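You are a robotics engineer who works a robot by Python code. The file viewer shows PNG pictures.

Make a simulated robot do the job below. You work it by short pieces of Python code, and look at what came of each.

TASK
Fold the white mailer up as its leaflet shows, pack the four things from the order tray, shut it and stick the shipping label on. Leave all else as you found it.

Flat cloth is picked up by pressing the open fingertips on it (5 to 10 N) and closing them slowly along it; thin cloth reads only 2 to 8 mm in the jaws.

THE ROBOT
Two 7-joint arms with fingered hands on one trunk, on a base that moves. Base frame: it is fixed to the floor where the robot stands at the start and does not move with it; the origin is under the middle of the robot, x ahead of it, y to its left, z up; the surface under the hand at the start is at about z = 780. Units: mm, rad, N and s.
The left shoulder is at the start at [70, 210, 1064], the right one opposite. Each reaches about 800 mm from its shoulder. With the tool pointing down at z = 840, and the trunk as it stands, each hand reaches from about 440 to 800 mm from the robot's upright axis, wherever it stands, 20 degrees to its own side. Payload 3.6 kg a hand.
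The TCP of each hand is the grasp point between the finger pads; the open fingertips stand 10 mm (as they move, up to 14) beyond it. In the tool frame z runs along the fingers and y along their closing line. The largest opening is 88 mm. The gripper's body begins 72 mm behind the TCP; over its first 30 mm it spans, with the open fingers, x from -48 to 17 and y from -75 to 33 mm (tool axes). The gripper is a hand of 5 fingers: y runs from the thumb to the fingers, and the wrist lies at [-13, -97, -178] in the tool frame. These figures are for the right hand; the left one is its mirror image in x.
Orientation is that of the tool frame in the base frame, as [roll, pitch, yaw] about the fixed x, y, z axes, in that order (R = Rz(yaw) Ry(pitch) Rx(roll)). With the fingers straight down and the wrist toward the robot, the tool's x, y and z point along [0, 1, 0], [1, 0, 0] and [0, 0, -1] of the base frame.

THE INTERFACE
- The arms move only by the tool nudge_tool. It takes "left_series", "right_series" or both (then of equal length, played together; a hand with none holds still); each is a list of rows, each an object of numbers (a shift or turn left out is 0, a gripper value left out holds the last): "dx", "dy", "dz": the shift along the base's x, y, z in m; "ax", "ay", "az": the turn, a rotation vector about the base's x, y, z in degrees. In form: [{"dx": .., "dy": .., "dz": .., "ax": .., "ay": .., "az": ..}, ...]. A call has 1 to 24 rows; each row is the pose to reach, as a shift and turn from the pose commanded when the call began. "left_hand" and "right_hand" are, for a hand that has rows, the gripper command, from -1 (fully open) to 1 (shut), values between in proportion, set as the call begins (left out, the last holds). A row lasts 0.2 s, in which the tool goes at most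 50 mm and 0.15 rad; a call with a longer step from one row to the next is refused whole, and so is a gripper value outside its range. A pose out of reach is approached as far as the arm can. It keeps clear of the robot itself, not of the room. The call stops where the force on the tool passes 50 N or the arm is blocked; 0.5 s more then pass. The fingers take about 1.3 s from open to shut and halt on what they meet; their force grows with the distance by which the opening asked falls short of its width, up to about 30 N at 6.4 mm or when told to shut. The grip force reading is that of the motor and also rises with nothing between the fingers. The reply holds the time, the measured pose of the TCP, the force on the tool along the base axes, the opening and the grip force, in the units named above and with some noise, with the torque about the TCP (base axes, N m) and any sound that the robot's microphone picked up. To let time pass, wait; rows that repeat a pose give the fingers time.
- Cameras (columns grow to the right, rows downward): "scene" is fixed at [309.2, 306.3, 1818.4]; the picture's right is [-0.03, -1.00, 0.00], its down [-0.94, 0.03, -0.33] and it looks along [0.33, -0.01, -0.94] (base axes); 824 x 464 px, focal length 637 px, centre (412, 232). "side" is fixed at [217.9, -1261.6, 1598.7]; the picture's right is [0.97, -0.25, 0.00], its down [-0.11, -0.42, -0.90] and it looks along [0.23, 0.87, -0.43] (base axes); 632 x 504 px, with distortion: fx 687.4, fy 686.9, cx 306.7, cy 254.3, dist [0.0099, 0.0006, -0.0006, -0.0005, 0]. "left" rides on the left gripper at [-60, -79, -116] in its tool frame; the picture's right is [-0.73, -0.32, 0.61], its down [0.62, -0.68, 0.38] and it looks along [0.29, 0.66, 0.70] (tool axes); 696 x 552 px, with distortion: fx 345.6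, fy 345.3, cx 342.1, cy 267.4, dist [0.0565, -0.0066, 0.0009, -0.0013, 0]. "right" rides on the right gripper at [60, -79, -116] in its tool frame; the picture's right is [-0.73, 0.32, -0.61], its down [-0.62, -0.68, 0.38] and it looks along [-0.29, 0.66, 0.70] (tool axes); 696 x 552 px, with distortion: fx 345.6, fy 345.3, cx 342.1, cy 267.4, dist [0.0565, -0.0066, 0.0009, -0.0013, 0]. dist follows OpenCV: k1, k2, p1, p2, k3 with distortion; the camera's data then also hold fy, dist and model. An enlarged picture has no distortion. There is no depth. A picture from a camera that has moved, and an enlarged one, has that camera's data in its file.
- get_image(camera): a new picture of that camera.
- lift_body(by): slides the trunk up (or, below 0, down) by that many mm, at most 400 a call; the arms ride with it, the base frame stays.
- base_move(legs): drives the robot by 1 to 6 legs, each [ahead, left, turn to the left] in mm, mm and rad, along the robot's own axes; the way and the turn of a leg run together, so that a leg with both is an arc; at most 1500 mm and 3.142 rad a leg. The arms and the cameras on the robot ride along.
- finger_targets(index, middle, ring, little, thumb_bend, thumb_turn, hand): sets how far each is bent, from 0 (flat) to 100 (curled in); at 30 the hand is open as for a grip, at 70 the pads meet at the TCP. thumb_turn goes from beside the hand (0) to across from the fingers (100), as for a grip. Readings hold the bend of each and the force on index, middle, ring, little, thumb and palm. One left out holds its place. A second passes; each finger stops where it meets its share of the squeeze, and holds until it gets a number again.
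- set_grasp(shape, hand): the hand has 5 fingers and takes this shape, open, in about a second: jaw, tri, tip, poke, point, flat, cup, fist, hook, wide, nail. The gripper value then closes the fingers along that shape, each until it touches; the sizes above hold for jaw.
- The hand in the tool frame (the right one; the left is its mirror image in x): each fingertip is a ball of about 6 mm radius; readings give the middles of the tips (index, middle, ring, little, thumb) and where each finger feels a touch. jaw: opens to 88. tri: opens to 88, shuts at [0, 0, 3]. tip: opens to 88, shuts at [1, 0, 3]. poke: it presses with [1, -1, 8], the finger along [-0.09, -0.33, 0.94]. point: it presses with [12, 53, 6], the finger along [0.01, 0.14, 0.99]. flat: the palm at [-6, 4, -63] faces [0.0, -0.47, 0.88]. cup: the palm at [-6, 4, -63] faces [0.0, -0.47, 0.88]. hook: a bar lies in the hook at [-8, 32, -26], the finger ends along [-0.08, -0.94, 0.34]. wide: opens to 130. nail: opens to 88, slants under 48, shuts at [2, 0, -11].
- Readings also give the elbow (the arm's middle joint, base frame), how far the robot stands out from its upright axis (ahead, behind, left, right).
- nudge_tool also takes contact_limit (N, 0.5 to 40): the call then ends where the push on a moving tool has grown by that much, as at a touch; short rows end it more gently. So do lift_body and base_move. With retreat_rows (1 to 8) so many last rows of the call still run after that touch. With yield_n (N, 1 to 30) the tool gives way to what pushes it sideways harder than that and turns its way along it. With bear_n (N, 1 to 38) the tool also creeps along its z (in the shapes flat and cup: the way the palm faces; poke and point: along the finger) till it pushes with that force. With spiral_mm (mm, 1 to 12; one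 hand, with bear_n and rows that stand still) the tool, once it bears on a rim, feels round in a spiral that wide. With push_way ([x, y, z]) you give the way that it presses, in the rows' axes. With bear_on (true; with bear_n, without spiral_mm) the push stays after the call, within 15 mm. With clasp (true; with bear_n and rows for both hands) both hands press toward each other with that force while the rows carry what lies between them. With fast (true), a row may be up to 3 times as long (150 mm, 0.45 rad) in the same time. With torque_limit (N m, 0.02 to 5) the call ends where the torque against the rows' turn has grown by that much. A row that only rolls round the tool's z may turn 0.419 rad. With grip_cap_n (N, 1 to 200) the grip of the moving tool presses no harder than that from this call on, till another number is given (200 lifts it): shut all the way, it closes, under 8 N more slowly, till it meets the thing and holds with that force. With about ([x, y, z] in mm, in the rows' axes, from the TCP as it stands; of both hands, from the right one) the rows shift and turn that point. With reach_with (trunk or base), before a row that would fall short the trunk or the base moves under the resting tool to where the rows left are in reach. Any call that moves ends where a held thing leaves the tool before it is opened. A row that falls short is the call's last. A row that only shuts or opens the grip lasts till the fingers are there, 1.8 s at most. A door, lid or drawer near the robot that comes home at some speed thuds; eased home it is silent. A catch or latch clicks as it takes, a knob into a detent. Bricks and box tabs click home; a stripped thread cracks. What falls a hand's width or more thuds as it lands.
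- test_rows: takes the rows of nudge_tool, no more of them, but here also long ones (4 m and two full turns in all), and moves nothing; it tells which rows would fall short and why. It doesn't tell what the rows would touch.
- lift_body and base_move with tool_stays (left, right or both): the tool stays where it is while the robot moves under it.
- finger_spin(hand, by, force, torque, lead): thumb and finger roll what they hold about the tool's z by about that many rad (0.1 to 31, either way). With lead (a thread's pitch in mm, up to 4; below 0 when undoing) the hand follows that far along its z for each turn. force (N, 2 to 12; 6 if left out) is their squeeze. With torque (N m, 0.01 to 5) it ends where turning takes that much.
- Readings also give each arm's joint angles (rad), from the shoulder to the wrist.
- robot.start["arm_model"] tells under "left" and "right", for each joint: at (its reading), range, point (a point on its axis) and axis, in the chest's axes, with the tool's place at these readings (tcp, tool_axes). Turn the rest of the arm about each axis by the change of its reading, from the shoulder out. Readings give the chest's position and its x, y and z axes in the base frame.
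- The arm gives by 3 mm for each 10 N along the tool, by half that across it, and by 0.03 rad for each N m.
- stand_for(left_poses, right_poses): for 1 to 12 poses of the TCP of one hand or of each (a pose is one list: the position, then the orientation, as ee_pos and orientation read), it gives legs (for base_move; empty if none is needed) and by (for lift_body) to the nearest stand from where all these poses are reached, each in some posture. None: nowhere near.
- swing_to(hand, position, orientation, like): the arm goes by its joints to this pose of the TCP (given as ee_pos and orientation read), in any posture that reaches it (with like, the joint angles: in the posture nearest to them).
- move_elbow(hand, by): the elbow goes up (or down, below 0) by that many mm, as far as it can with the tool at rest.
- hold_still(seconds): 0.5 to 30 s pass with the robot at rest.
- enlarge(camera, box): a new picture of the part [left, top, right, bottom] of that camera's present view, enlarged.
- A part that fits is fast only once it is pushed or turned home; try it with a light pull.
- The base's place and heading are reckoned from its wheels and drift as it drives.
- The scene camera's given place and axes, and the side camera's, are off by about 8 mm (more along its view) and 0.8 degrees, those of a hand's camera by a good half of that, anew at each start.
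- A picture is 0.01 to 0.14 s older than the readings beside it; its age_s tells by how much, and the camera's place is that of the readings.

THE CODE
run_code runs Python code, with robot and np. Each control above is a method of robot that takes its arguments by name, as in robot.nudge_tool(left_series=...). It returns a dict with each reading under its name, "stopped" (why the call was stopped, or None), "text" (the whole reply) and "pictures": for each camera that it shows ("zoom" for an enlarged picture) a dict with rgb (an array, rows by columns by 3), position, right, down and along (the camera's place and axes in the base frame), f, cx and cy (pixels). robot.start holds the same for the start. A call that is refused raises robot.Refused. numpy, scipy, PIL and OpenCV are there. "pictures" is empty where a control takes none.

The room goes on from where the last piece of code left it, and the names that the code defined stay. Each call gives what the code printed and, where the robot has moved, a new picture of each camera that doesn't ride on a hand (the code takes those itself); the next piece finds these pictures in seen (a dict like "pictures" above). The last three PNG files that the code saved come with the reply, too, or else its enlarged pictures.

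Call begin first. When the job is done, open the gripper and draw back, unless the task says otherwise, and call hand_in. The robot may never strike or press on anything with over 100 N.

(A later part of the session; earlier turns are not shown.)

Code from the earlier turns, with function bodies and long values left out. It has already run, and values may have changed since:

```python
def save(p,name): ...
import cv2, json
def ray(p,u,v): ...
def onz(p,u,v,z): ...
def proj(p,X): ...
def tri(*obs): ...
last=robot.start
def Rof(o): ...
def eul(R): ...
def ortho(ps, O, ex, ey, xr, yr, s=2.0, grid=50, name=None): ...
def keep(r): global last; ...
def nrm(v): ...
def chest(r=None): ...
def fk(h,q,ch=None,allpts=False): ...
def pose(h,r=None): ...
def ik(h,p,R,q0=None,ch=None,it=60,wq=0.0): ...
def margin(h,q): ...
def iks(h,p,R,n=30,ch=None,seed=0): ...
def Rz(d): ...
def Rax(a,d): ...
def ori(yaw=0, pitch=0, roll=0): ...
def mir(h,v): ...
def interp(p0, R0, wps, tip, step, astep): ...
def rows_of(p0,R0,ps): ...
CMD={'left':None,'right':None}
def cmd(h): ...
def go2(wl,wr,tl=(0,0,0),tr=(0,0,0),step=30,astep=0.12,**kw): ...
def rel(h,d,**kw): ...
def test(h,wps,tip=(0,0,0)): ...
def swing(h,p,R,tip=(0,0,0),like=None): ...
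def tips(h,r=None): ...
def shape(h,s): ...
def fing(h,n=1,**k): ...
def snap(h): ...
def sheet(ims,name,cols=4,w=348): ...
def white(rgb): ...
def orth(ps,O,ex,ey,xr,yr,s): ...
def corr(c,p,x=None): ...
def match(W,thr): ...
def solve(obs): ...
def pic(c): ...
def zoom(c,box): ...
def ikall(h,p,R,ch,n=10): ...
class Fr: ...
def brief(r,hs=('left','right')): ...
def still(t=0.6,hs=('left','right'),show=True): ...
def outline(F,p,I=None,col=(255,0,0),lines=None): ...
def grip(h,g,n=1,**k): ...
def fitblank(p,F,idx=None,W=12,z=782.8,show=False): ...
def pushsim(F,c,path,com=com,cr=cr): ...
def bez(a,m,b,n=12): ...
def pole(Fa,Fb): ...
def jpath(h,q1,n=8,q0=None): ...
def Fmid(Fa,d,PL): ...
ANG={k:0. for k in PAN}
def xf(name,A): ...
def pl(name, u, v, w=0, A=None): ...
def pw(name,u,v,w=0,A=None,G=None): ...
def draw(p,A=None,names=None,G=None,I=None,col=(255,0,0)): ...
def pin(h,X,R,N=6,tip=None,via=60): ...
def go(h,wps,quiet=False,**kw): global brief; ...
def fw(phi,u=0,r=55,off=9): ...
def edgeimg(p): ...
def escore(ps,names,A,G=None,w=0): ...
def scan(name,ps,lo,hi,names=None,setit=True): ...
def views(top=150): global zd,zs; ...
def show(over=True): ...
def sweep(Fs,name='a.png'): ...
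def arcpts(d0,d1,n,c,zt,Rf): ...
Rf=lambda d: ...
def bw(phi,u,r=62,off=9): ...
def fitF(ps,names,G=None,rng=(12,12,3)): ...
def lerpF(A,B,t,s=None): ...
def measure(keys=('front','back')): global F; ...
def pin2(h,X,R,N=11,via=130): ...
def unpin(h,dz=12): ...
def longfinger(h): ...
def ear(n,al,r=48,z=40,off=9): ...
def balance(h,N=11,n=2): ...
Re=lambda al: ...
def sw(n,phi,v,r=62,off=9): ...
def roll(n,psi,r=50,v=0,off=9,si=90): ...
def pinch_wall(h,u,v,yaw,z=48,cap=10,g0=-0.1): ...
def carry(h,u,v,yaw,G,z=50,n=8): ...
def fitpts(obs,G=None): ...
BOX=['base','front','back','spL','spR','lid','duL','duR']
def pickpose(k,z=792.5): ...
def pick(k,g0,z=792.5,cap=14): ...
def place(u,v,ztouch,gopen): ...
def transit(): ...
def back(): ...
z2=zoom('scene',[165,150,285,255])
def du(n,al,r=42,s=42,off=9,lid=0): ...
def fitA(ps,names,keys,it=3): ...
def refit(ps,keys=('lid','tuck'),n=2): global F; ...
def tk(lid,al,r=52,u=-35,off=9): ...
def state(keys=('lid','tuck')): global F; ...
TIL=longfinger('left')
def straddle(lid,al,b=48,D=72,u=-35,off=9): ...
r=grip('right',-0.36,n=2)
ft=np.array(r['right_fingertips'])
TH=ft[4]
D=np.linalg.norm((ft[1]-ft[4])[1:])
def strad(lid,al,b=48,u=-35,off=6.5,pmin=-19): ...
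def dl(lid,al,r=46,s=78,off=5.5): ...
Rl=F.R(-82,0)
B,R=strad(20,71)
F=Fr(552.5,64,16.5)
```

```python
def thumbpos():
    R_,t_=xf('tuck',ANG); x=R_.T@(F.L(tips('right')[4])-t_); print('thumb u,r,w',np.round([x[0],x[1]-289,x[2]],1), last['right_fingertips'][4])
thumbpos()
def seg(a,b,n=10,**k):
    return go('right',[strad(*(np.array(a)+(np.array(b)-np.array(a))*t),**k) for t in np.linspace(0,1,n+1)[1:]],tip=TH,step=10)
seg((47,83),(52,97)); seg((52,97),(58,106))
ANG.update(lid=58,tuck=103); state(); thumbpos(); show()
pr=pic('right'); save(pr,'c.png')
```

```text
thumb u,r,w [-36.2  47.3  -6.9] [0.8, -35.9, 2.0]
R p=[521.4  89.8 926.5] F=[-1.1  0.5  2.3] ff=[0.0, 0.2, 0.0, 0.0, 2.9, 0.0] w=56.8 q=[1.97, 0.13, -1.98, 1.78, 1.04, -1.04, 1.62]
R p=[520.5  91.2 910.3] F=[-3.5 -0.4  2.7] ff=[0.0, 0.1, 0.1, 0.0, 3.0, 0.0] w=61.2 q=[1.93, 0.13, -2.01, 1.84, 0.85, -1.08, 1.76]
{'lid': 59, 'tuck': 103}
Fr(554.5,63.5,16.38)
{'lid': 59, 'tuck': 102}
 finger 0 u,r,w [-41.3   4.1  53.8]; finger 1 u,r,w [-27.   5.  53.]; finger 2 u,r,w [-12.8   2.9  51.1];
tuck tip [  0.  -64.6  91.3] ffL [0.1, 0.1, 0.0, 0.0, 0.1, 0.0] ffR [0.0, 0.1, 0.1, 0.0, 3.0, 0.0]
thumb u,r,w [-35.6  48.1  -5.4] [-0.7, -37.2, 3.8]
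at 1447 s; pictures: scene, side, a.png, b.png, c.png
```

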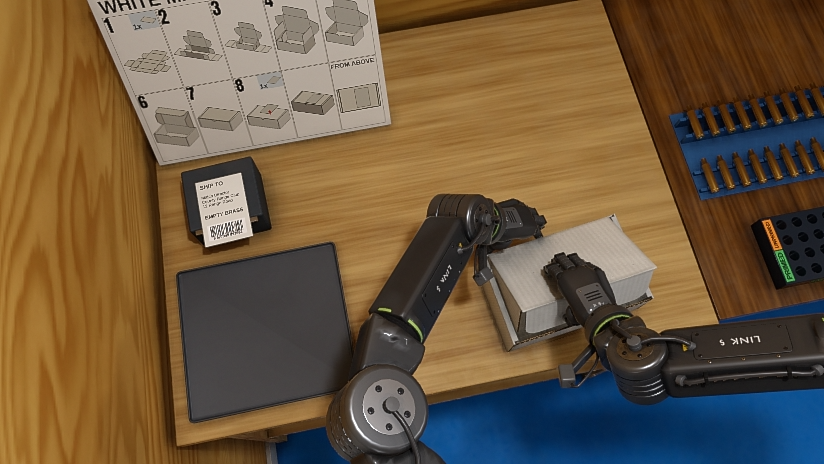

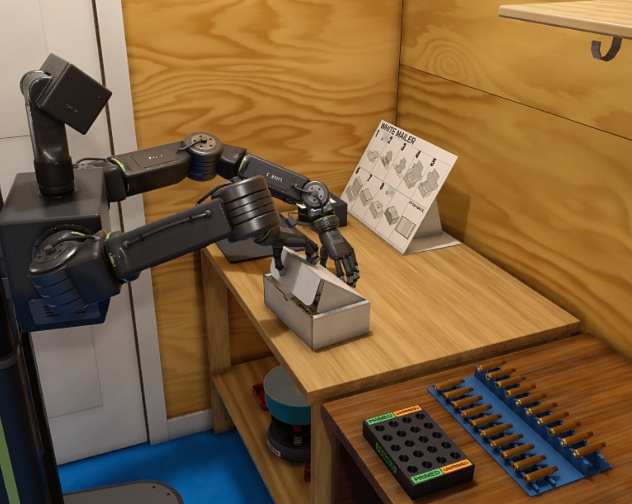

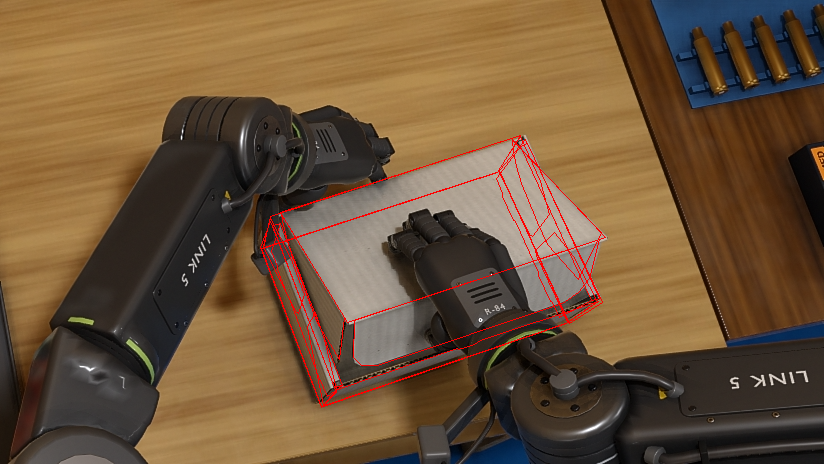

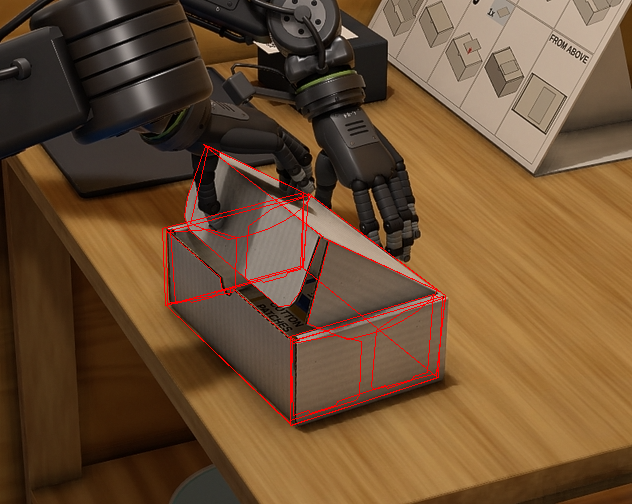

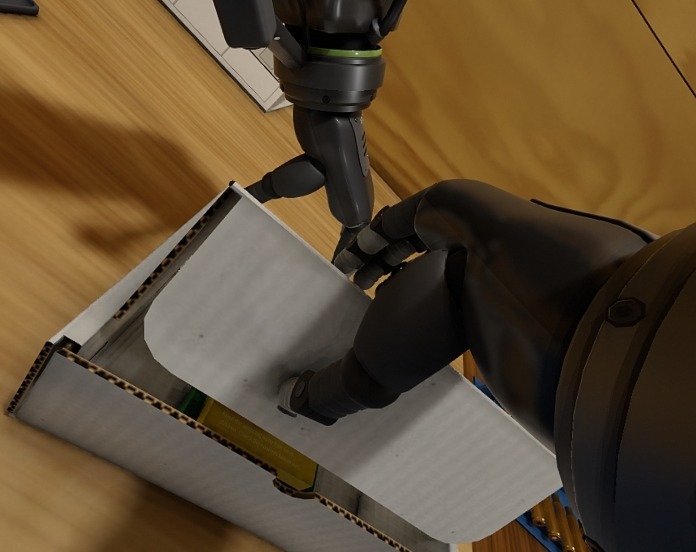

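```python
seg((58,106),(63,107),n=8); ANG.update(lid=64,tuck=104); state(); thumbpos()
pr=pic('right'); save(pr,'c.png'); show(False); brief(last,('left',))
```

```text
R p=[518.9  88.9 901. ] F=[-2.5 -0.5  0.9] ff=[0.2, 0.1, 0.0, 0.1, 2.1, 0.0] w=58.2 q=[1.91, 0.13, -2.05, 1.9, 0.69, -1.12, 1.88]
{'lid': 63, 'tuck': 104}
Fr(555.0,63.5,16.38)
{'lid': 64, 'tuck': 104}
 finger 0 u,r,w [-39.9   5.8  54.8]; finger 1 u,r,w [-25.6   6.7  54.1]; finger 2 u,r,w [-11.4   4.5  52.4];
tuck tip [  0.  -62.8  78.1] ffL [0.0, 0.0, 0.0, 0.0, 0.3, 0.0] ffR [0.2, 0.1, 0.0, 0.1, 2.1, 0.0]
thumb u,r,w [-34.6  45.7  -6.8] [0.1, -36.9, 1.6]
L p=[623.4 142.4 835.2] F=[ 0.8 -0.4 -0.2] ff=[0.0, 0.0, 0.0, 0.0, 0.3, 0.0] w=81.6 q=[1.67, 0.56, -2.02, 1.13, -0.74, 0.83, 2.11]
at 1452 s; pictures: scene, side, c.png, a.png, b.png
```

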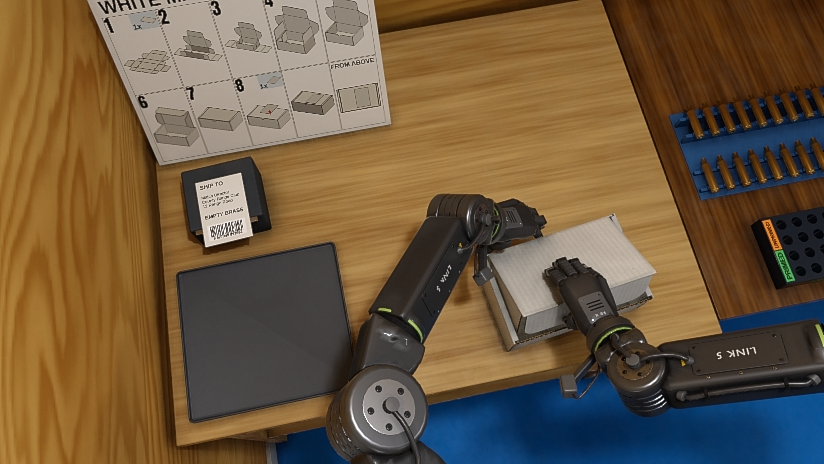

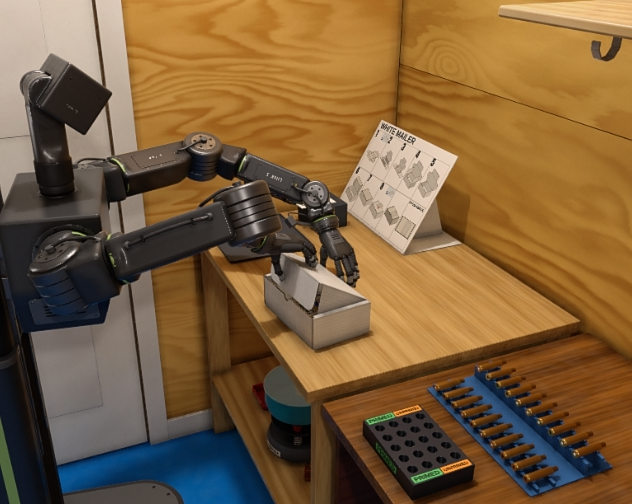

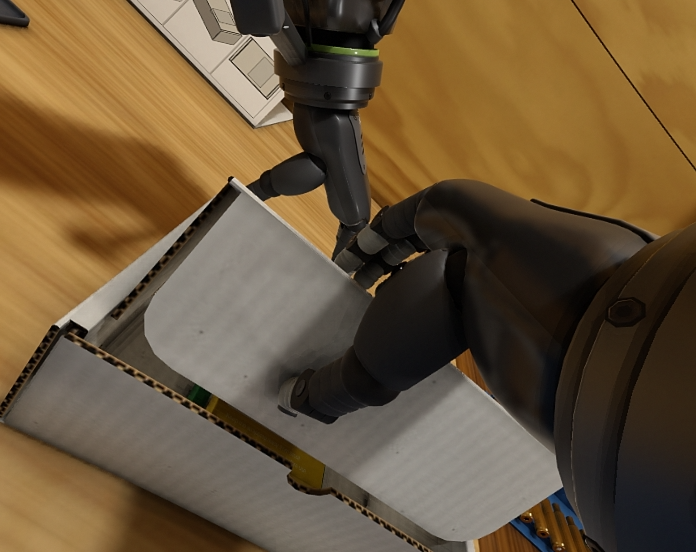

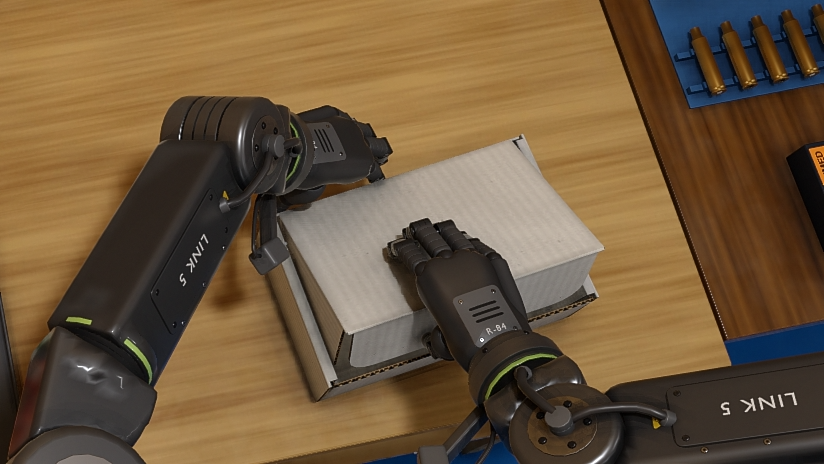

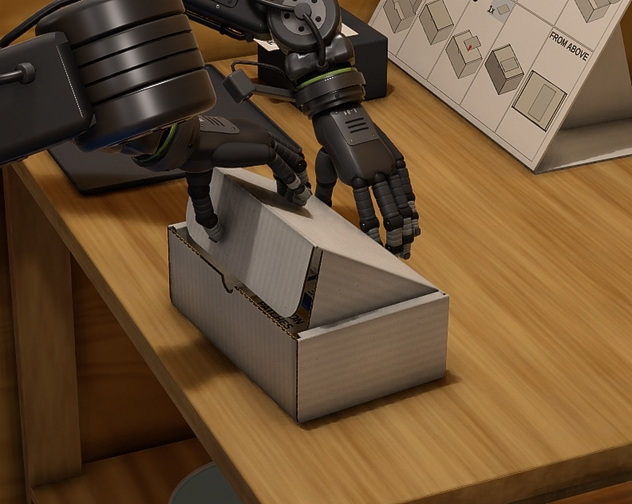

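```python
seg((63,107),(68.5,103),n=8); ANG.update(lid=69,tuck=101); state(); thumbpos()
def lp(lid,rho=100,u=-26,off=6.5): return pw('lid',u,150+rho,-off,{'lid':lid})
MF=np.array(last['right_fingertips'][1]); print(F.L(tips('right')[1]),F.L(lp(69,85)))
Rp=cmd('right')[1]
go('right',[(lp(70,97),Rp),(lp(72,105),F.R(0,20))],tip=MF,step=2,astep=0.03)
ANG.update(lid=72,tuck=97); state(); thumbpos()
pr=pic('right'); save(pr,'c.png'); show(False)
```

```text
R p=[512.9  87.8 892.7] F=[-1.8  0.   1.7] ff=[0.3, 0.3, 0.0, 0.0, 1.6, 0.0] w=60.0 q=[1.87, 0.13, -2.08, 1.96, 0.51, -1.23, 2.0]
{'lid': 69, 'tuck': 104}
Fr(555.5,63.5,16.12)
{'lid': 69, 'tuck': 103}
 finger 0 u,r,w [-40.5   4.1  50.9]; finger 1 u,r,w [-26.2   5.   50.2]; finger 2 u,r,w [-12.    2.8  48.4];
tuck tip [  0.  -63.5  66.1] ffL [0.1, 0.1, 0.0, 0.1, 0.2, 0.0] ffR [0.3, 0.3, 0.0, 0.0, 1.6, 0.0]
thumb u,r,w [-35.2  46.9  -8.6] [0.1, -36.8, 2.7]
[-26.2  -0.5 121.3] [-26.    3.2 119.6]
R p=[496.3  83.3 896.2] F=[1.5 0.5 3.2] ff=[1.5, 1.4, 0.1, 0.1, 0.0, 0.0] w=59.6 q=[1.91, 0.14, -2.05, 2.0, 0.62, -1.22, 1.97]
{'lid': 72, 'tuck': 93}
Fr(549.5,60.5,17.38)
{'lid': 70, 'tuck': 98}
 finger 0 u,r,w [-42.2  -0.1  41.1]; finger 1 u,r,w [-27.9   0.7  40.5]; finger 2 u,r,w [-13.8  -1.6  39.5];
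tuck tip [  0.  -69.4  65.1] ffL [0.0, 0.0, 0.1, 0.0, 0.0, 0.0] ffR [1.5, 1.4, 0.1, 0.1, 0.0, 0.0]
thumb u,r,w [-38.4  42.4 -17.1] [0.1, -36.8, 2.7]
at 1457 s; pictures: scene, side, c.png, a.png, b.png
```

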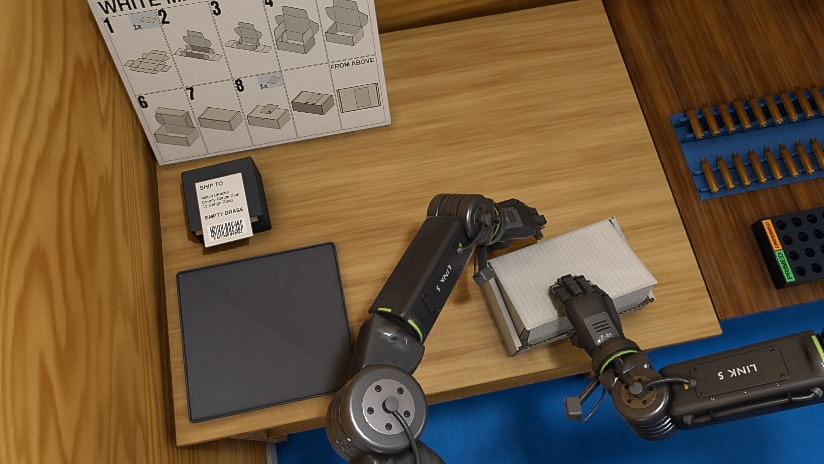

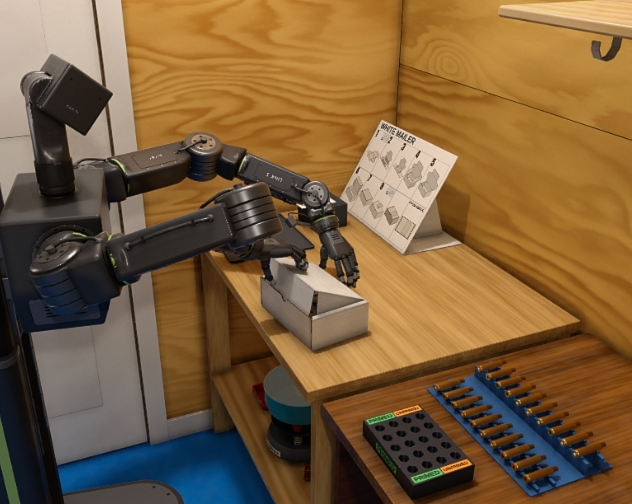

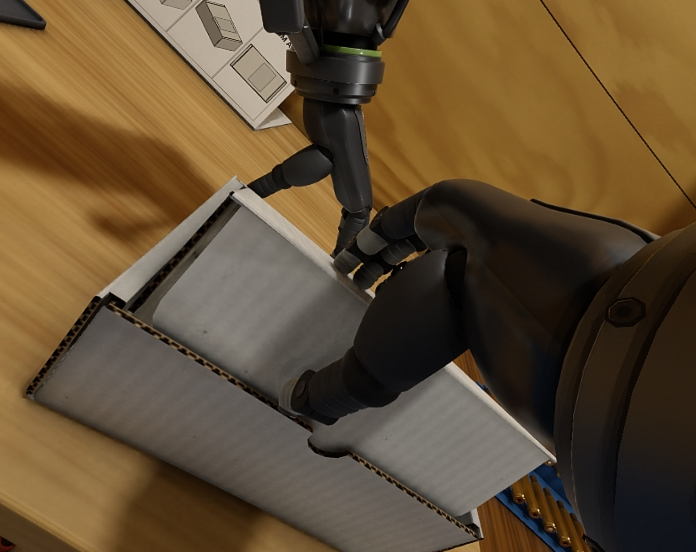

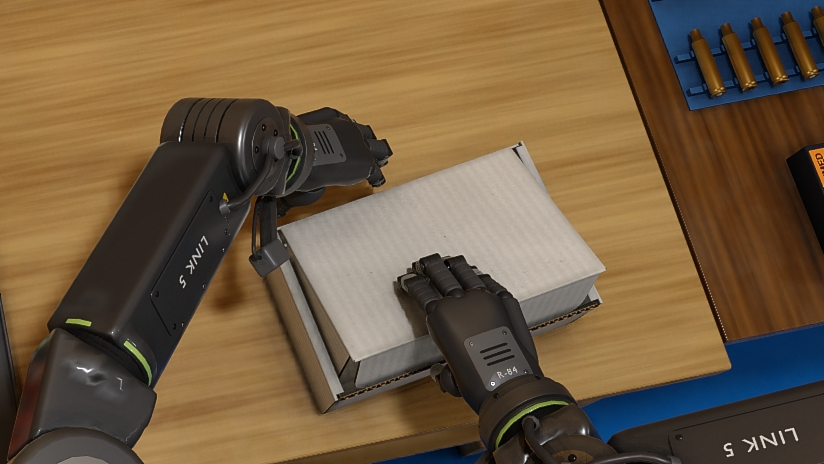

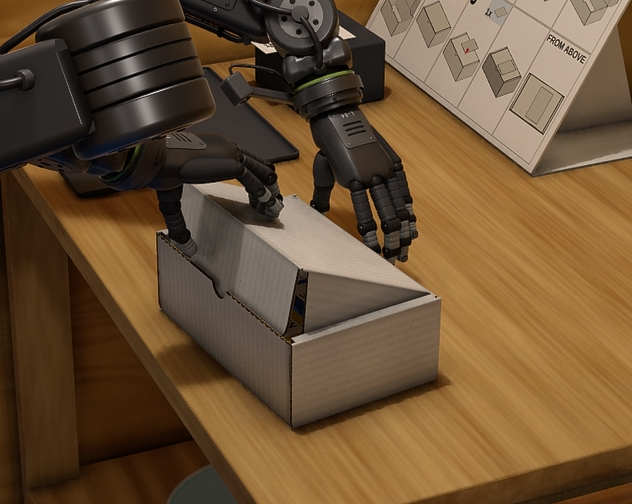

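```python
r=fing('right',1,thumb_bend=30); print(r['right_fingertips'],r['right_finger forces'])
CMD['right']=None
print(F.L(tips('right')[1]),F.L(tips('right')[4]),F.L(lp(70,100)))
go('right',[(lp(72,100,u=-27),F.R(0,8))],tip=MF,step=2,astep=0.03); print(F.L(tips('right')[4]))
for l in (77,82,87):
    go('right',[(lp(l-2.5,100,u=-27),F.R(0,8)),(lp(l,100,u=-27),F.R(0,8))],tip=MF,step=2,contact_limit=7)
ANG.update(lid=85,tuck=93); views(); F=fitF([zs,zd],BOX,F); scan('lid',[zs,zd],70,96,['lid']); show(False); print(F.L(tips('right')[1]))
```

```text
[[5.2, 35.1, 2.4], [-9.1, 34.4, 2.9], [-23.2, 35.2, 0.6], [-36.1, 38.3, -11.5], [-2.1, -49.2, 0.9]] [1.3, 1.3, 0.0, 0.0, 0.0, 0.0]
[-28.  -11.  122.2] [-36.5 -90.2  95.7] [-26.  -11.3 124.4]
R p=[492.5  79.5 903.1] F=[0.4 0.  1. ] ff=[0.4, 1.1, 0.0, 0.0, 0.0, 0.0] w=69.2 q=[1.95, 0.17, -2.01, 1.92, 0.93, -1.07, 1.75]
[-33.3 -97.3 112.4]
R p=[487.9  80.4 894.8] F=[ 1.5 -0.5  2. ] ff=[0.3, 2.3, 0.0, 0.0, 0.0, 0.0] w=69.2 q=[1.93, 0.16, -2.01, 1.93, 0.9, -1.08, 1.77]
R p=[486.   78.2 886.7] F=[ 1.7 -0.2  1.3] ff=[0.1, 1.9, 0.0, 0.1, 0.0, 0.0] w=69.0 q=[1.92, 0.16, -2.02, 1.94, 0.88, -1.09, 1.79]
R p=[484.7  77.5 878.7] F=[ 0.1 -0.3  2. ] ff=[0.1, 1.8, 0.0, 0.1, 0.0, 0.0] w=68.8 q=[1.9, 0.16, -2.03, 1.95, 0.85, -1.1, 1.81]
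Fr(548.0,62.0,17.25)
lid [(96, 86), (87, 62), (70, -18)]
[-24.4 -21.4  97.9]
at 1465 s; pictures: scene, side, a.png, b.png
```

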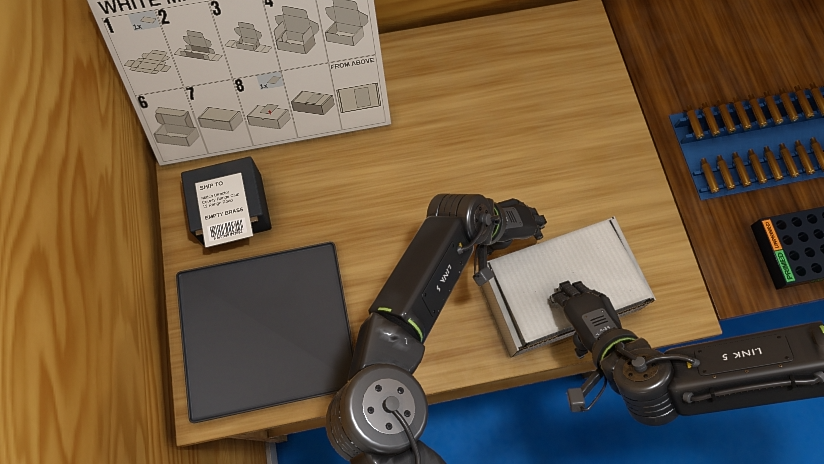

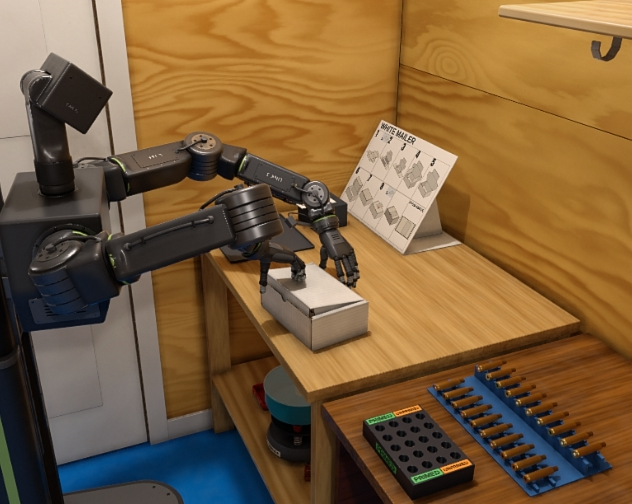

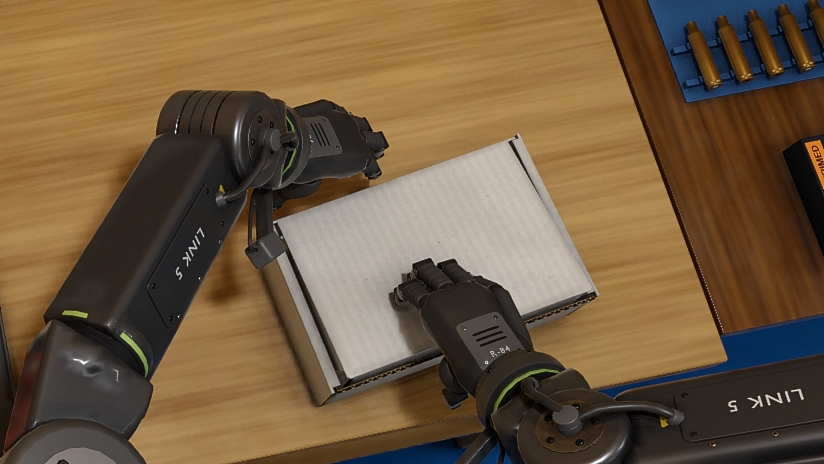

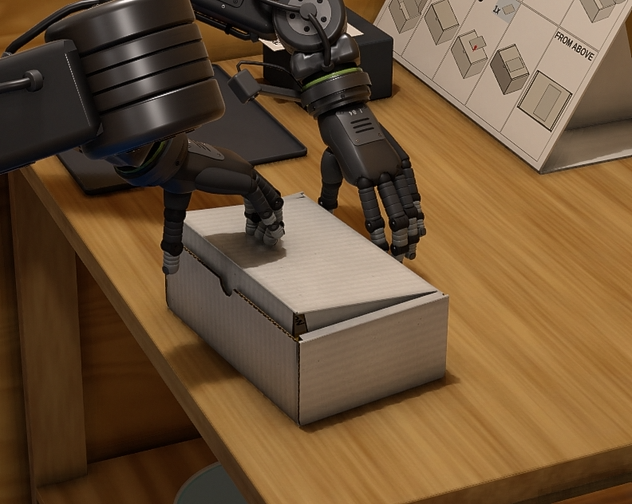

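```python
for k in range(10):
    r=go('right',[(cmd('right')[0]+[0,0,-2.5],cmd('right')[1])],step=1.3,contact_limit=4,quiet=True)
    print(np.round(F.L(tips('right')[1]),1),r['right_finger forces'],r['right_wrist_force'],[l for l in r['text'].split('\n') if 'sound' in l.lower() or 'click' in l.lower()])
    if sum(r['right_finger forces'])>5 or r['stopped']: break
views(); save(zd,'c.png')
rel('right',[0,0,14],step=1.5); rel('right',[0,0,40],step=10,quiet=True)
still(2)
views(); show(False)
```

```text
[-24.3 -21.8  95.3] [0.0, 1.9, 0.1, 0.0, 0.1, 0.1] [0.3, 0.5, 2.1] []
[-24.7 -21.7  93.3] [0.1, 1.8, 0.0, 0.0, 0.0, 0.1] [0.8, 1.0, 1.7] []
[-23.  -22.5  89.1] [0.0, 1.6, 0.0, 0.1, 0.0, 0.1] [0.4, 0.3, 1.2] []
[-23.5 -22.7  87.2] [0.1, 1.7, 0.0, 0.0, 0.0, 0.0] [-0.5, 0.0, 1.6] []
[-23.6 -22.7  84.3] [0.0, 1.7, 0.0, 0.0, 0.0, 0.0] [-0.3, 0.6, 1.0] []
[-24.4 -22.2  82.8] [0.1, 1.6, 0.1, 0.0, 0.0, 0.1] [0.5, -0.6, 0.8] []
[-24.5 -21.8  81.5] [0.0, 3.3, 0.0, 0.1, 0.0, 0.0] [0.3, 0.4, 3.0] []
[-25.2 -22.4  82.7] [2.0, 5.2, 0.0, 0.0, 0.1, 0.0] [0.4, 0.6, 7.6] []
R p=[485.4  77.5 870.7] F=[-0.4 -0.5 -0.2] ff=[0.0, 0.1, 0.1, 0.0, 0.0, 0.0] w=67.9 q=[1.87, 0.16, -2.02, 1.94, 0.83, -1.1, 1.8]
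L p=[623.5 142.4 835.1] F=[-0.1  0.  -0.1] ff=[0.0, 0.0, 0.0, 0.0, 0.0, 0.0] w=86.0 q=[1.67, 0.56, -2.02, 1.13, -0.74, 0.83, 2.11]
R p=[484.3  77.5 913.4] F=[ 0.   0.2 -0.2] ff=[0.1, 0.1, 0.0, 0.0, 0.1, 0.0] w=67.9 q=[1.94, 0.2, -1.96, 1.96, 0.94, -1.12, 1.72]
at 1477 s; pictures: scene, side, c.png, a.png, b.png
```

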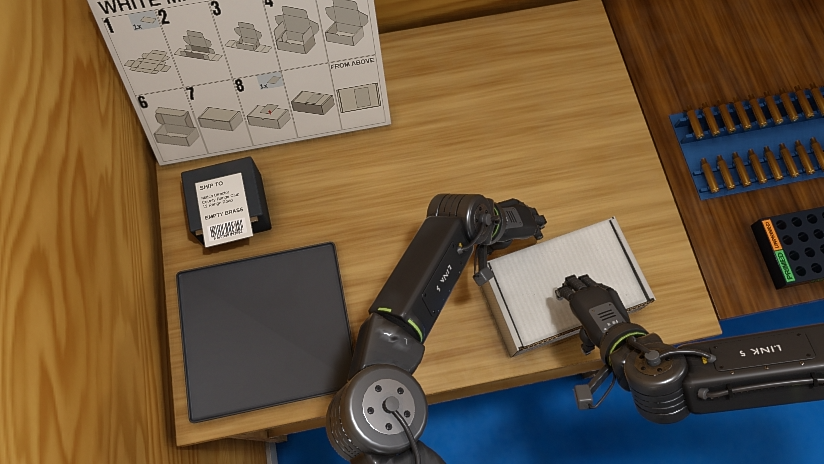

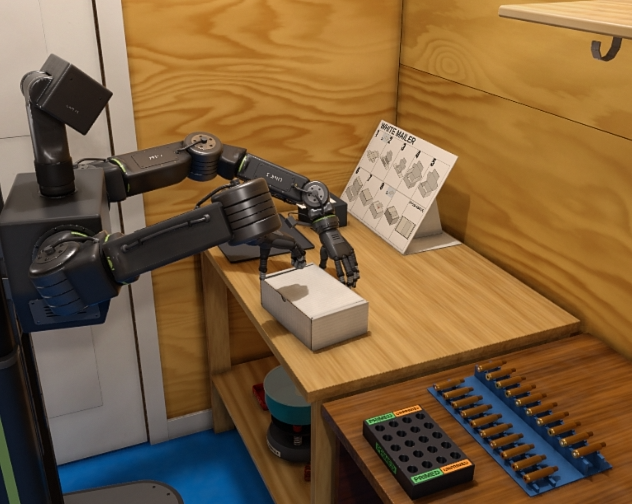

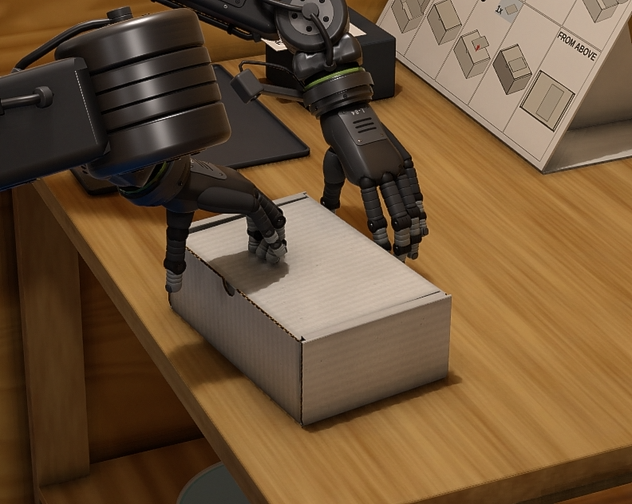

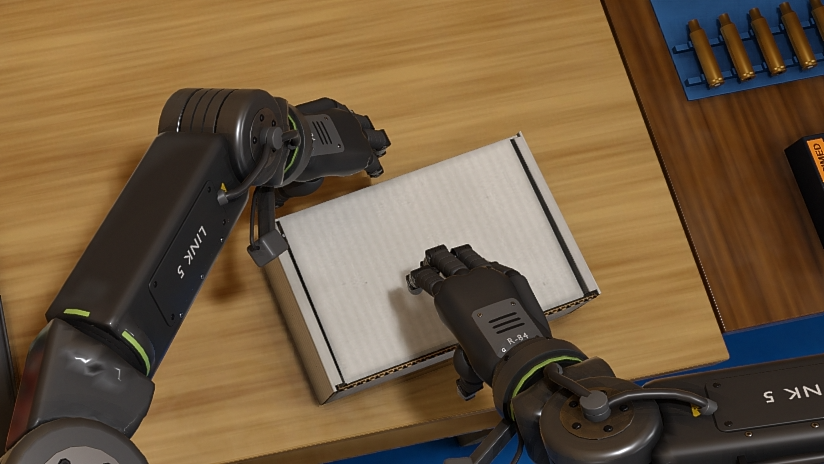

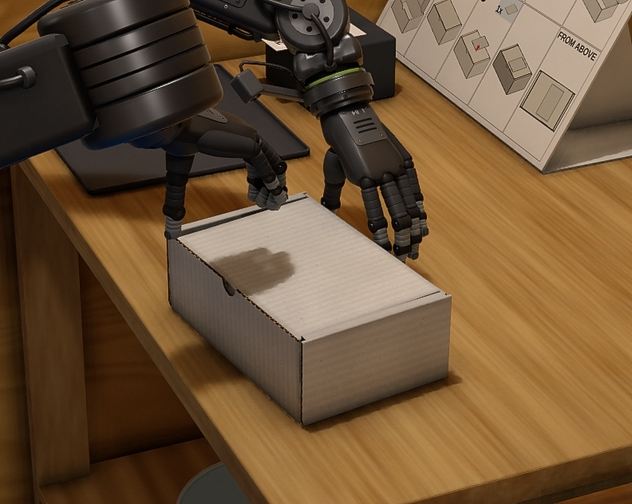

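```python
go('right',[(F.P(80,-60,170),F.R(15,0)),(np.array([450,-280,930.]),ori(40,0))],step=25,quiet=True)
go('left',[(F.P(-60,105,56),F.R(-88,0)),(F.P(-100,110,130),F.R(-85,0)),(np.array([540,330,930.]),ori(-45,5))],step=15,quiet=True)
go('left',[(np.array([540,520,920.]),ori(-5,20))],step=20)
pA=pic('left'); save(pA,'a.png')
zS=zoom('side',[280,175,360,240]); save(zS,'b.png')
zF=zoom('scene',[280,70,400,135]); save(zF,'c.png')
```

```text
L p=[542.2 520.5 920.8] F=[-0.1  0.1  0.3] ff=[0.1, 0.0, 0.1, 0.1, 0.1, 0.0] w=86.0 q=[2.07, 1.57, -2.16, 1.57, -1.41, 0.49, 2.96]
at 1489 s; pictures: scene, side, a.png, b.png, c.png
```

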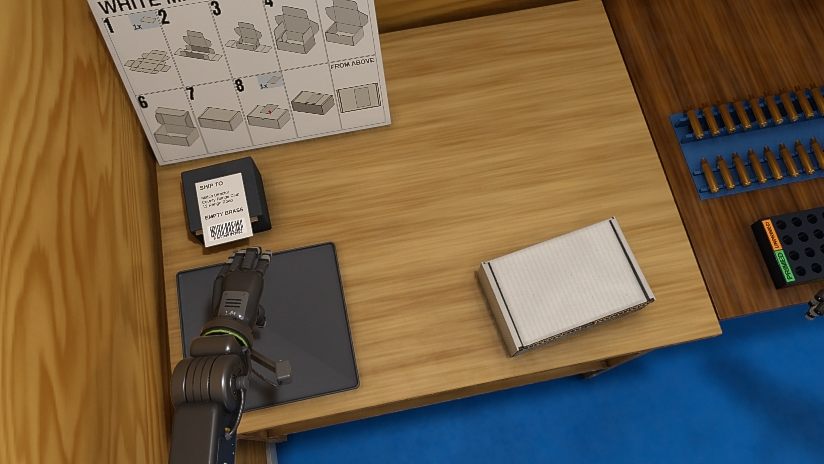

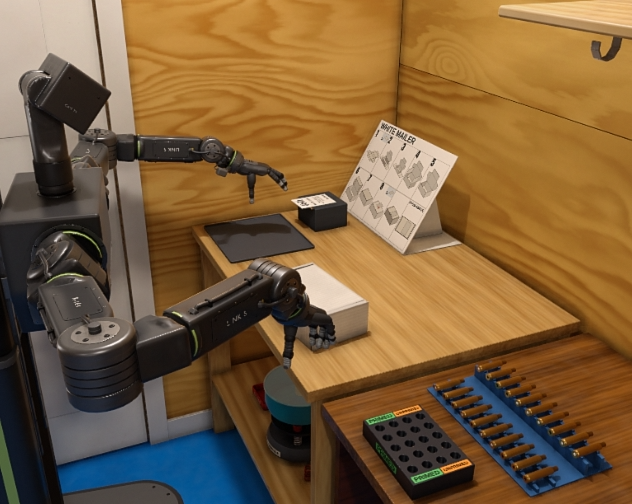

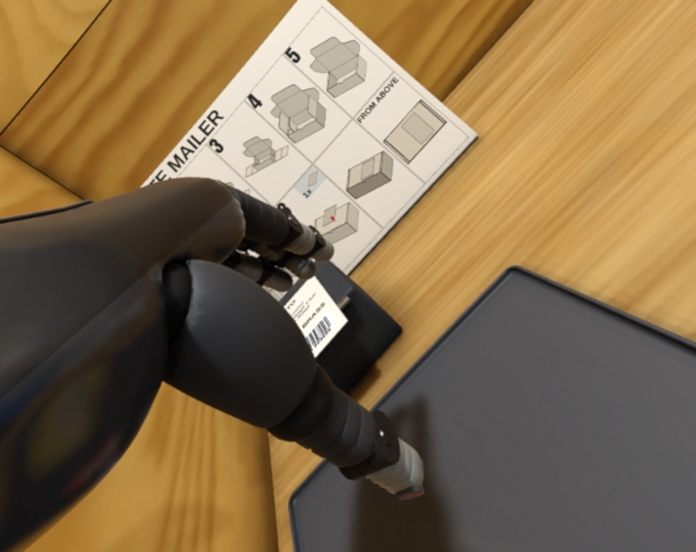

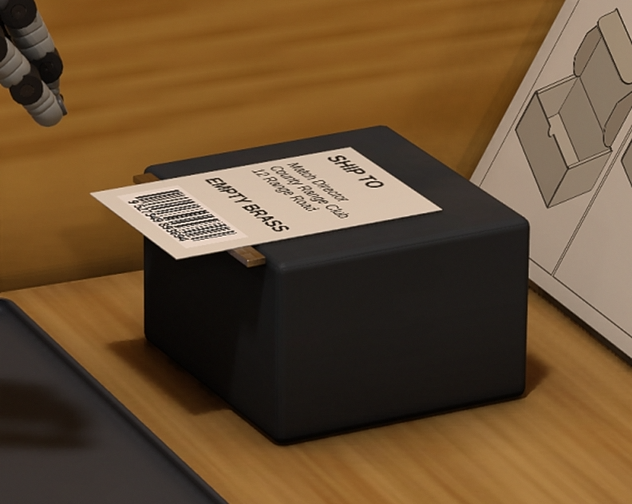

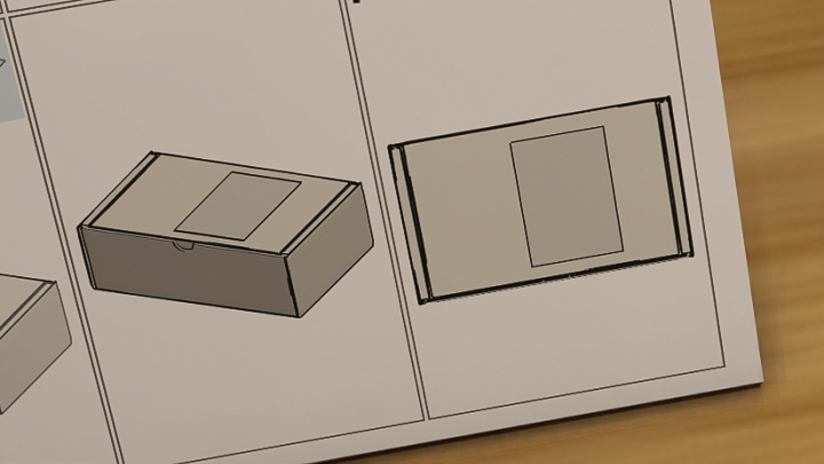

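```python
H=cv2.getPerspectiveTransform(np.float32([(389,146),(669,97),(692,255),(420,304)]),np.float32([(-116,75),(116,75),(116,-75),(-116,-75)]))
print(cv2.perspectiveTransform(np.float32([[(511,142),(603,126),(623,250),(532,267)]]),H))
LC=[]
for a,b in (((281,147),(353,147)),((483,100),(442,209)),((535,379),(176,260)),((326,430),(90,193))):
    X,e=tri((z2,*a),(zS,*b)); LC.append(X); print(X,e)
LC=np.array(LC); print(np.linalg.norm(LC-np.roll(LC,1,0),axis=1))
for n,a,b in (('bar R',(557,314),(250,263)),('top FR',(579,287),(270,264)),('top BR',(529,30),(530,220)),('top BL',(218,101),(385,125)),('top FL',(257,362),(145,167))):
    print(n,*tri((z2,*a),(zS,*b)))
print(onz(zS,278,445,779.5),onz(zS,526,396,779.5),onz(z2,619,350,779.5))
print(proj(pA,LC))
print(last['text'])
```

```text
[[[-17.9  59.4]
  [ 58.7  59.3]
  [ 59.1 -58.5]
  [-18.5 -59.1]]]
[740.9 655.5 855.3] [0.6, 0.6]
[756.8 581.1 855.7] [0.1, 0.1]
[645.7 556.6 854.5] [0.1, 0.1]
[628.8 630.6 855.3] [0.3, 0.3]
[114.8  76.1 113.8  75.9]
bar R [672.  550.1 853.1] [0.9, 0.9]
top FR [679.4 541.9 855.8] [0.8, 0.8]
top BR [786.9 565.8 853.9] [0.8, 0.8]
top BL [761.3 681.3 853.5] [0.5, 0.5]
top FL [656.8 658.3 853.3] [0.6, 0.6]
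[683.1 545.3 779.5] [789.  568.6 779.5] [682.9 543.4 779.5]
[[266.6 327.4]
 [313.8 274.2]
 [349.3 322.2]
 [283.  396.1]]
clock: 1489.0
left_ee_pos: [542.2, 520.5, 920.8]
left_orientation: [2.795, 0.001, 1.487]
left_wrist_force: [-0.1, 0.1, 0.3]
left_ft_torque: [-0.01, 0.02, -0.01]
left_grip_width: 86.0
left_grasp_force: 0.0
left_shape: jaw
left_bend: [31.0, 30.0, 30.0, 31.0, 30.0, 97.0]
left_finger forces: [0.1, 0.0, 0.1, 0.1, 0.1, 0.0]
left_fingertips: [[-5.0, 49.4, 1.6], [8.4, 49.7, 3.7], [22.7, 50.7, -0.3], [35.2, 48.3, -16.0], [-0.3, -49.9, 1.2]]
left_joint angles: [2.068, 1.567, -2.164, 1.567, -1.414, 0.487, 2.957]
left_elbow: [99.0, 518.2, 1084.2]
right_ee_pos: [449.3, -279.1, 930.2]
right_orientation: [3.138, -0.003, 2.267]
right_wrist_force: [1.2, 0.5, -0.2]
right_ft_torque: [-0.02, 0.01, 0.0]
right_grip_width: 67.9
right_grasp_force: 0.0
right_shape: fingers
right_bend: [45.0, 45.0, 43.0, 43.0, 34.0, 99.0]
right_finger forces: [0.0, 0.0, 0.1, 0.1, 0.0, 0.1]
right_fingertips: [[4.7, 33.0, 3.2], [-9.1, 33.4, 3.1], [-23.2, 35.2, 0.6], [-36.1, 38.3, -11.5], [-2.1, -49.2, 0.9]]
right_joint angles: [2.169, 1.436, -2.131, 2.126, 1.676, -0.906, -0.033]
right_elbow: [134.4, -511.6, 1106.3]
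left joints allow a turn about the tool's z of: [0.0, 0.0]
trunk travel left (down, up): [-621.0, 319.0]
robot x, y, heading: [-0.4, -3.1, 0.0]
stands out: [600.0, 267.0, 595.0, 579.0]
chest position: [1.8, -0.7, 1085.9]
chest axes: [[1.0, 0.0, -0.0019], [0.0, 1.0, -0.0004], [0.0019, 0.0004, 1.0]]
at 1489 s; pictures: none, as the robot has not moved
```

```python
LN=(LC[2]+LC[3])/2; LN[2]=855.0; d=(LC[0]+LC[1])/2-(LC[2]+LC[3])/2; LH=np.degrees(np.arctan2(d[1],d[0])); print(LN,LH)
LD=np.array([np.cos(np.radians(LH)),np.sin(np.radians(LH)),0]); LL=np.array([-LD[1],LD[0],0])
c0,C0=chest()
def rep(h,p,R,dz,tag):
    ch=(c0+[0,0,dz],C0); S=iks(h,p,R,n=14,ch=ch); seen_=[]
    for q in S:
        key=(np.sign(q[5]),np.sign(q[2]))
        if key in seen_: continue
        seen_.append(key); P,RR,pts,_=fk(h,q,ch,True); print(tag,dz,np.round(q,2),margin(h,q).min().round(2),'elbow',pts[3].round(),'wr',pts[5].round())
    if not S: print(tag,dz,'none')
for dz in (0,-80):
    for pit in (60,70): rep('left',LN+10*LD,ori(LH,pit),dz,f'pick {pit}')
    for G in (Fr(583,60,-18),Fr(590,80,-35),F):
        rep('left',G.P(20,-47,98),G.R(0,75),dz,f'place {G}')
```

```text
[637.3 593.6 855. ] 12.483819416692949
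pick 60 0 [ 0.5  0.7  0.1  0.9 -0.5  0.3  1.1] 0.84 elbow [199. 413. 895.] wr [447. 564. 860.]
pick 60 0 [ 0.5  0.7  0.2  0.9  2.4 -0.4 -1.9] 0.5 elbow [206. 400. 887.] wr [447. 564. 860.]
pick 60 0 [ 0.6  1.  -0.6  0.9 -2.3 -0.4 -2.9] 0.11 elbow [189. 453. 943.] wr [447. 564. 860.]
pick 70 0 [ 0.6  0.5  0.6  0.7 -0.9  0.7  0.9] 0.65 elbow [239. 370. 886.] wr [449. 565. 825.]
pick 70 0 [ 0.6  0.5  0.5  0.7  2.4 -0.7 -2.2] 0.52 elbow [236. 374. 887.] wr [449. 565. 825.]
pick 70 0 [ 0.6  0.9 -0.5  0.7 -2.4 -0.6 -2.8] 0.18 elbow [209. 432. 926.] wr [449. 565. 825.]
place Fr(583.0,60.0,-18.00) 0 [ 0.5  0.7 -1.1  1.9 -1.4 -0.8  2. ] 0.56 elbow [196. 377. 862.] wr [349. 128. 833.]
place Fr(583.0,60.0,-18.00) 0 [-0.1 -0.4  0.   1.9 -1.5  0.5  1.3] 0.0 elbow [ 60.  89. 802.] wr [349. 128. 833.]
place Fr(590.0,80.0,-35.00) 0 [ 0.   0.3 -0.2  1.9  2.3 -0.3 -1.9] 0.54 elbow [106. 286. 790.] wr [386. 214. 833.]
place Fr(590.0,80.0,-35.00) 0 [ 0.   0.1 -0.1  1.9 -1.2  0.5  1.4] 0.5 elbow [ 99. 238. 781.] wr [386. 214. 833.]
place Fr(590.0,80.0,-35.00) 0 [ 0.1 -0.4  0.3  1.9 -1.6  1.   1.6] 0.02 elbow [117. 103. 800.] wr [386. 214. 833.]
place Fr(548.0,62.0,17.25) 0 [-0.2 -0.4 -0.4  1.8  0.8  0.6 -1.4] 0.02 elbow [ 44.  84. 805.] wr [317. -17. 833.]
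pick 60 -80 [ 0.5  0.9 -0.   1.1  2.5 -0.1 -1.6] 0.38 elbow [178. 449. 847.] wr [447. 564. 860.]
pick 60 -80 [ 1.1  0.2  1.4  1.1 -2.5  1.1  1.5] 0.37 elbow [334. 294. 874.] wr [447. 564. 860.]
pick 60 -80 [ 1.8  0.5  2.6  1.1 -0.3 -1.2 -2.5] 0.0 elbow [ 329.  370. 1045.] wr [447. 564. 860.]
pick 70 -80 [ 0.5  0.6  0.4  1.  -1.   0.4  1.3] 0.97 elbow [219. 385. 803.] wr [449. 565. 825.]
pick 70 -80 [ 0.5  0.6  0.3  1.   2.4 -0.4 -1.9] 0.5 elbow [209. 398. 808.] wr [449. 565. 825.]
pick 70 -80 [ 0.5  0.9 -0.2  1.  -2.5 -0.3 -2.8] 0.18 elbow [181. 451. 852.] wr [449. 565. 825.]
place Fr(583.0,60.0,-18.00) -80 [ 0.1  0.2 -0.4  2.1  2.4  0.3 -2.2] 0.37 elbow [123. 265. 708.] wr [349. 128. 833.]
place Fr(583.0,60.0,-18.00) -80 [ 1.4  0.7 -2.   2.1 -0.9 -1.4  2.1] 0.0 elbow [311. 392. 954.] wr [349. 128. 833.]
place Fr(590.0,80.0,-35.00) -80 [ 0.1  0.1 -0.   2.  -1.7  0.5  2. ] 0.46 elbow [124. 227. 704.] wr [386. 214. 833.]
place Fr(590.0,80.0,-35.00) -80 [ 0.8  1.  -1.3  2.  -1.4 -0.7  2.4] 0.46 elbow [219. 448. 884.] wr [386. 214. 833.]
place Fr(548.0,62.0,17.25) -80 [-0.1 -0.4 -0.5  2.   1.1  0.6 -1.8] 0.01 elbow [ 62.  78. 727.] wr [317. -17. 833.]
at 1489 s; pictures: none, as the robot has not moved
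```

```python
ANG.update(lid=94,tuck=90,duL=90,duR=91)
SH=['front','back','siL','siR','lid','spL','spR']
views(); F=fitF([zs,zd],SH,F)
go('left',[(np.array([470,380,900.]),ori(-50,5))],step=25,quiet=True)
TIL=longfinger('left'); CMD['left']=None
Rq=ori(-52,0)
W=[(F.P(-150,-105,100),Rq),(F.P(-97,-98,45),Rq)]
test('left',W,TIL)
go('left',W,tip=TIL,step=15)
go('left',[(F.P(-97,-45,45),Rq)],tip=TIL,step=4,contact_limit=4)
views(); F=fitF([zs,zd],SH,Fr(F.o[0]+12,F.o[1],F.th-14)); show(); print(F.L(tips('left')[0]))
```

```text
Fr(548.0,62.0,17.75)
[[-10.3, 80.6, -21.4], [8.0, -5.9, -48.4], [20.7, -7.8, -52.2], [31.4, -7.9, -55.6], [-14.7, 26.3, -22.9]]
every row is in reach
left fingertips at the last pose, as now bent (base frame): [[425.0, 125.0, 827.0], [386.0, 205.0, 855.0], [395.0, 214.0, 859.0], [403.0, 221.0, 862.0], [388.0, 165.0, 829.0]]
L p=[382.5 194.9 805.8] F=[0.7 0.1 0.4] ff=[0.0, 0.0, 0.0, 0.1, 0.0, 0.1] w=40.1 q=[0.09, 0.97, -0.24, 2.33, -2.02, 1.24, 3.01]
L p=[433.7 210.9 806.5] F=[0.  0.1 0.3] ff=[0.1, 0.0, 0.0, 0.0, 0.0, 0.0] w=38.9 q=[0.27, 0.95, -0.34, 2.14, -1.95, 1.23, 2.92]
Fr(568.0,66.0,9.75)
[-92.6 -76.1  42.6]
at 1505 s; pictures: scene, side, a.png, b.png
```

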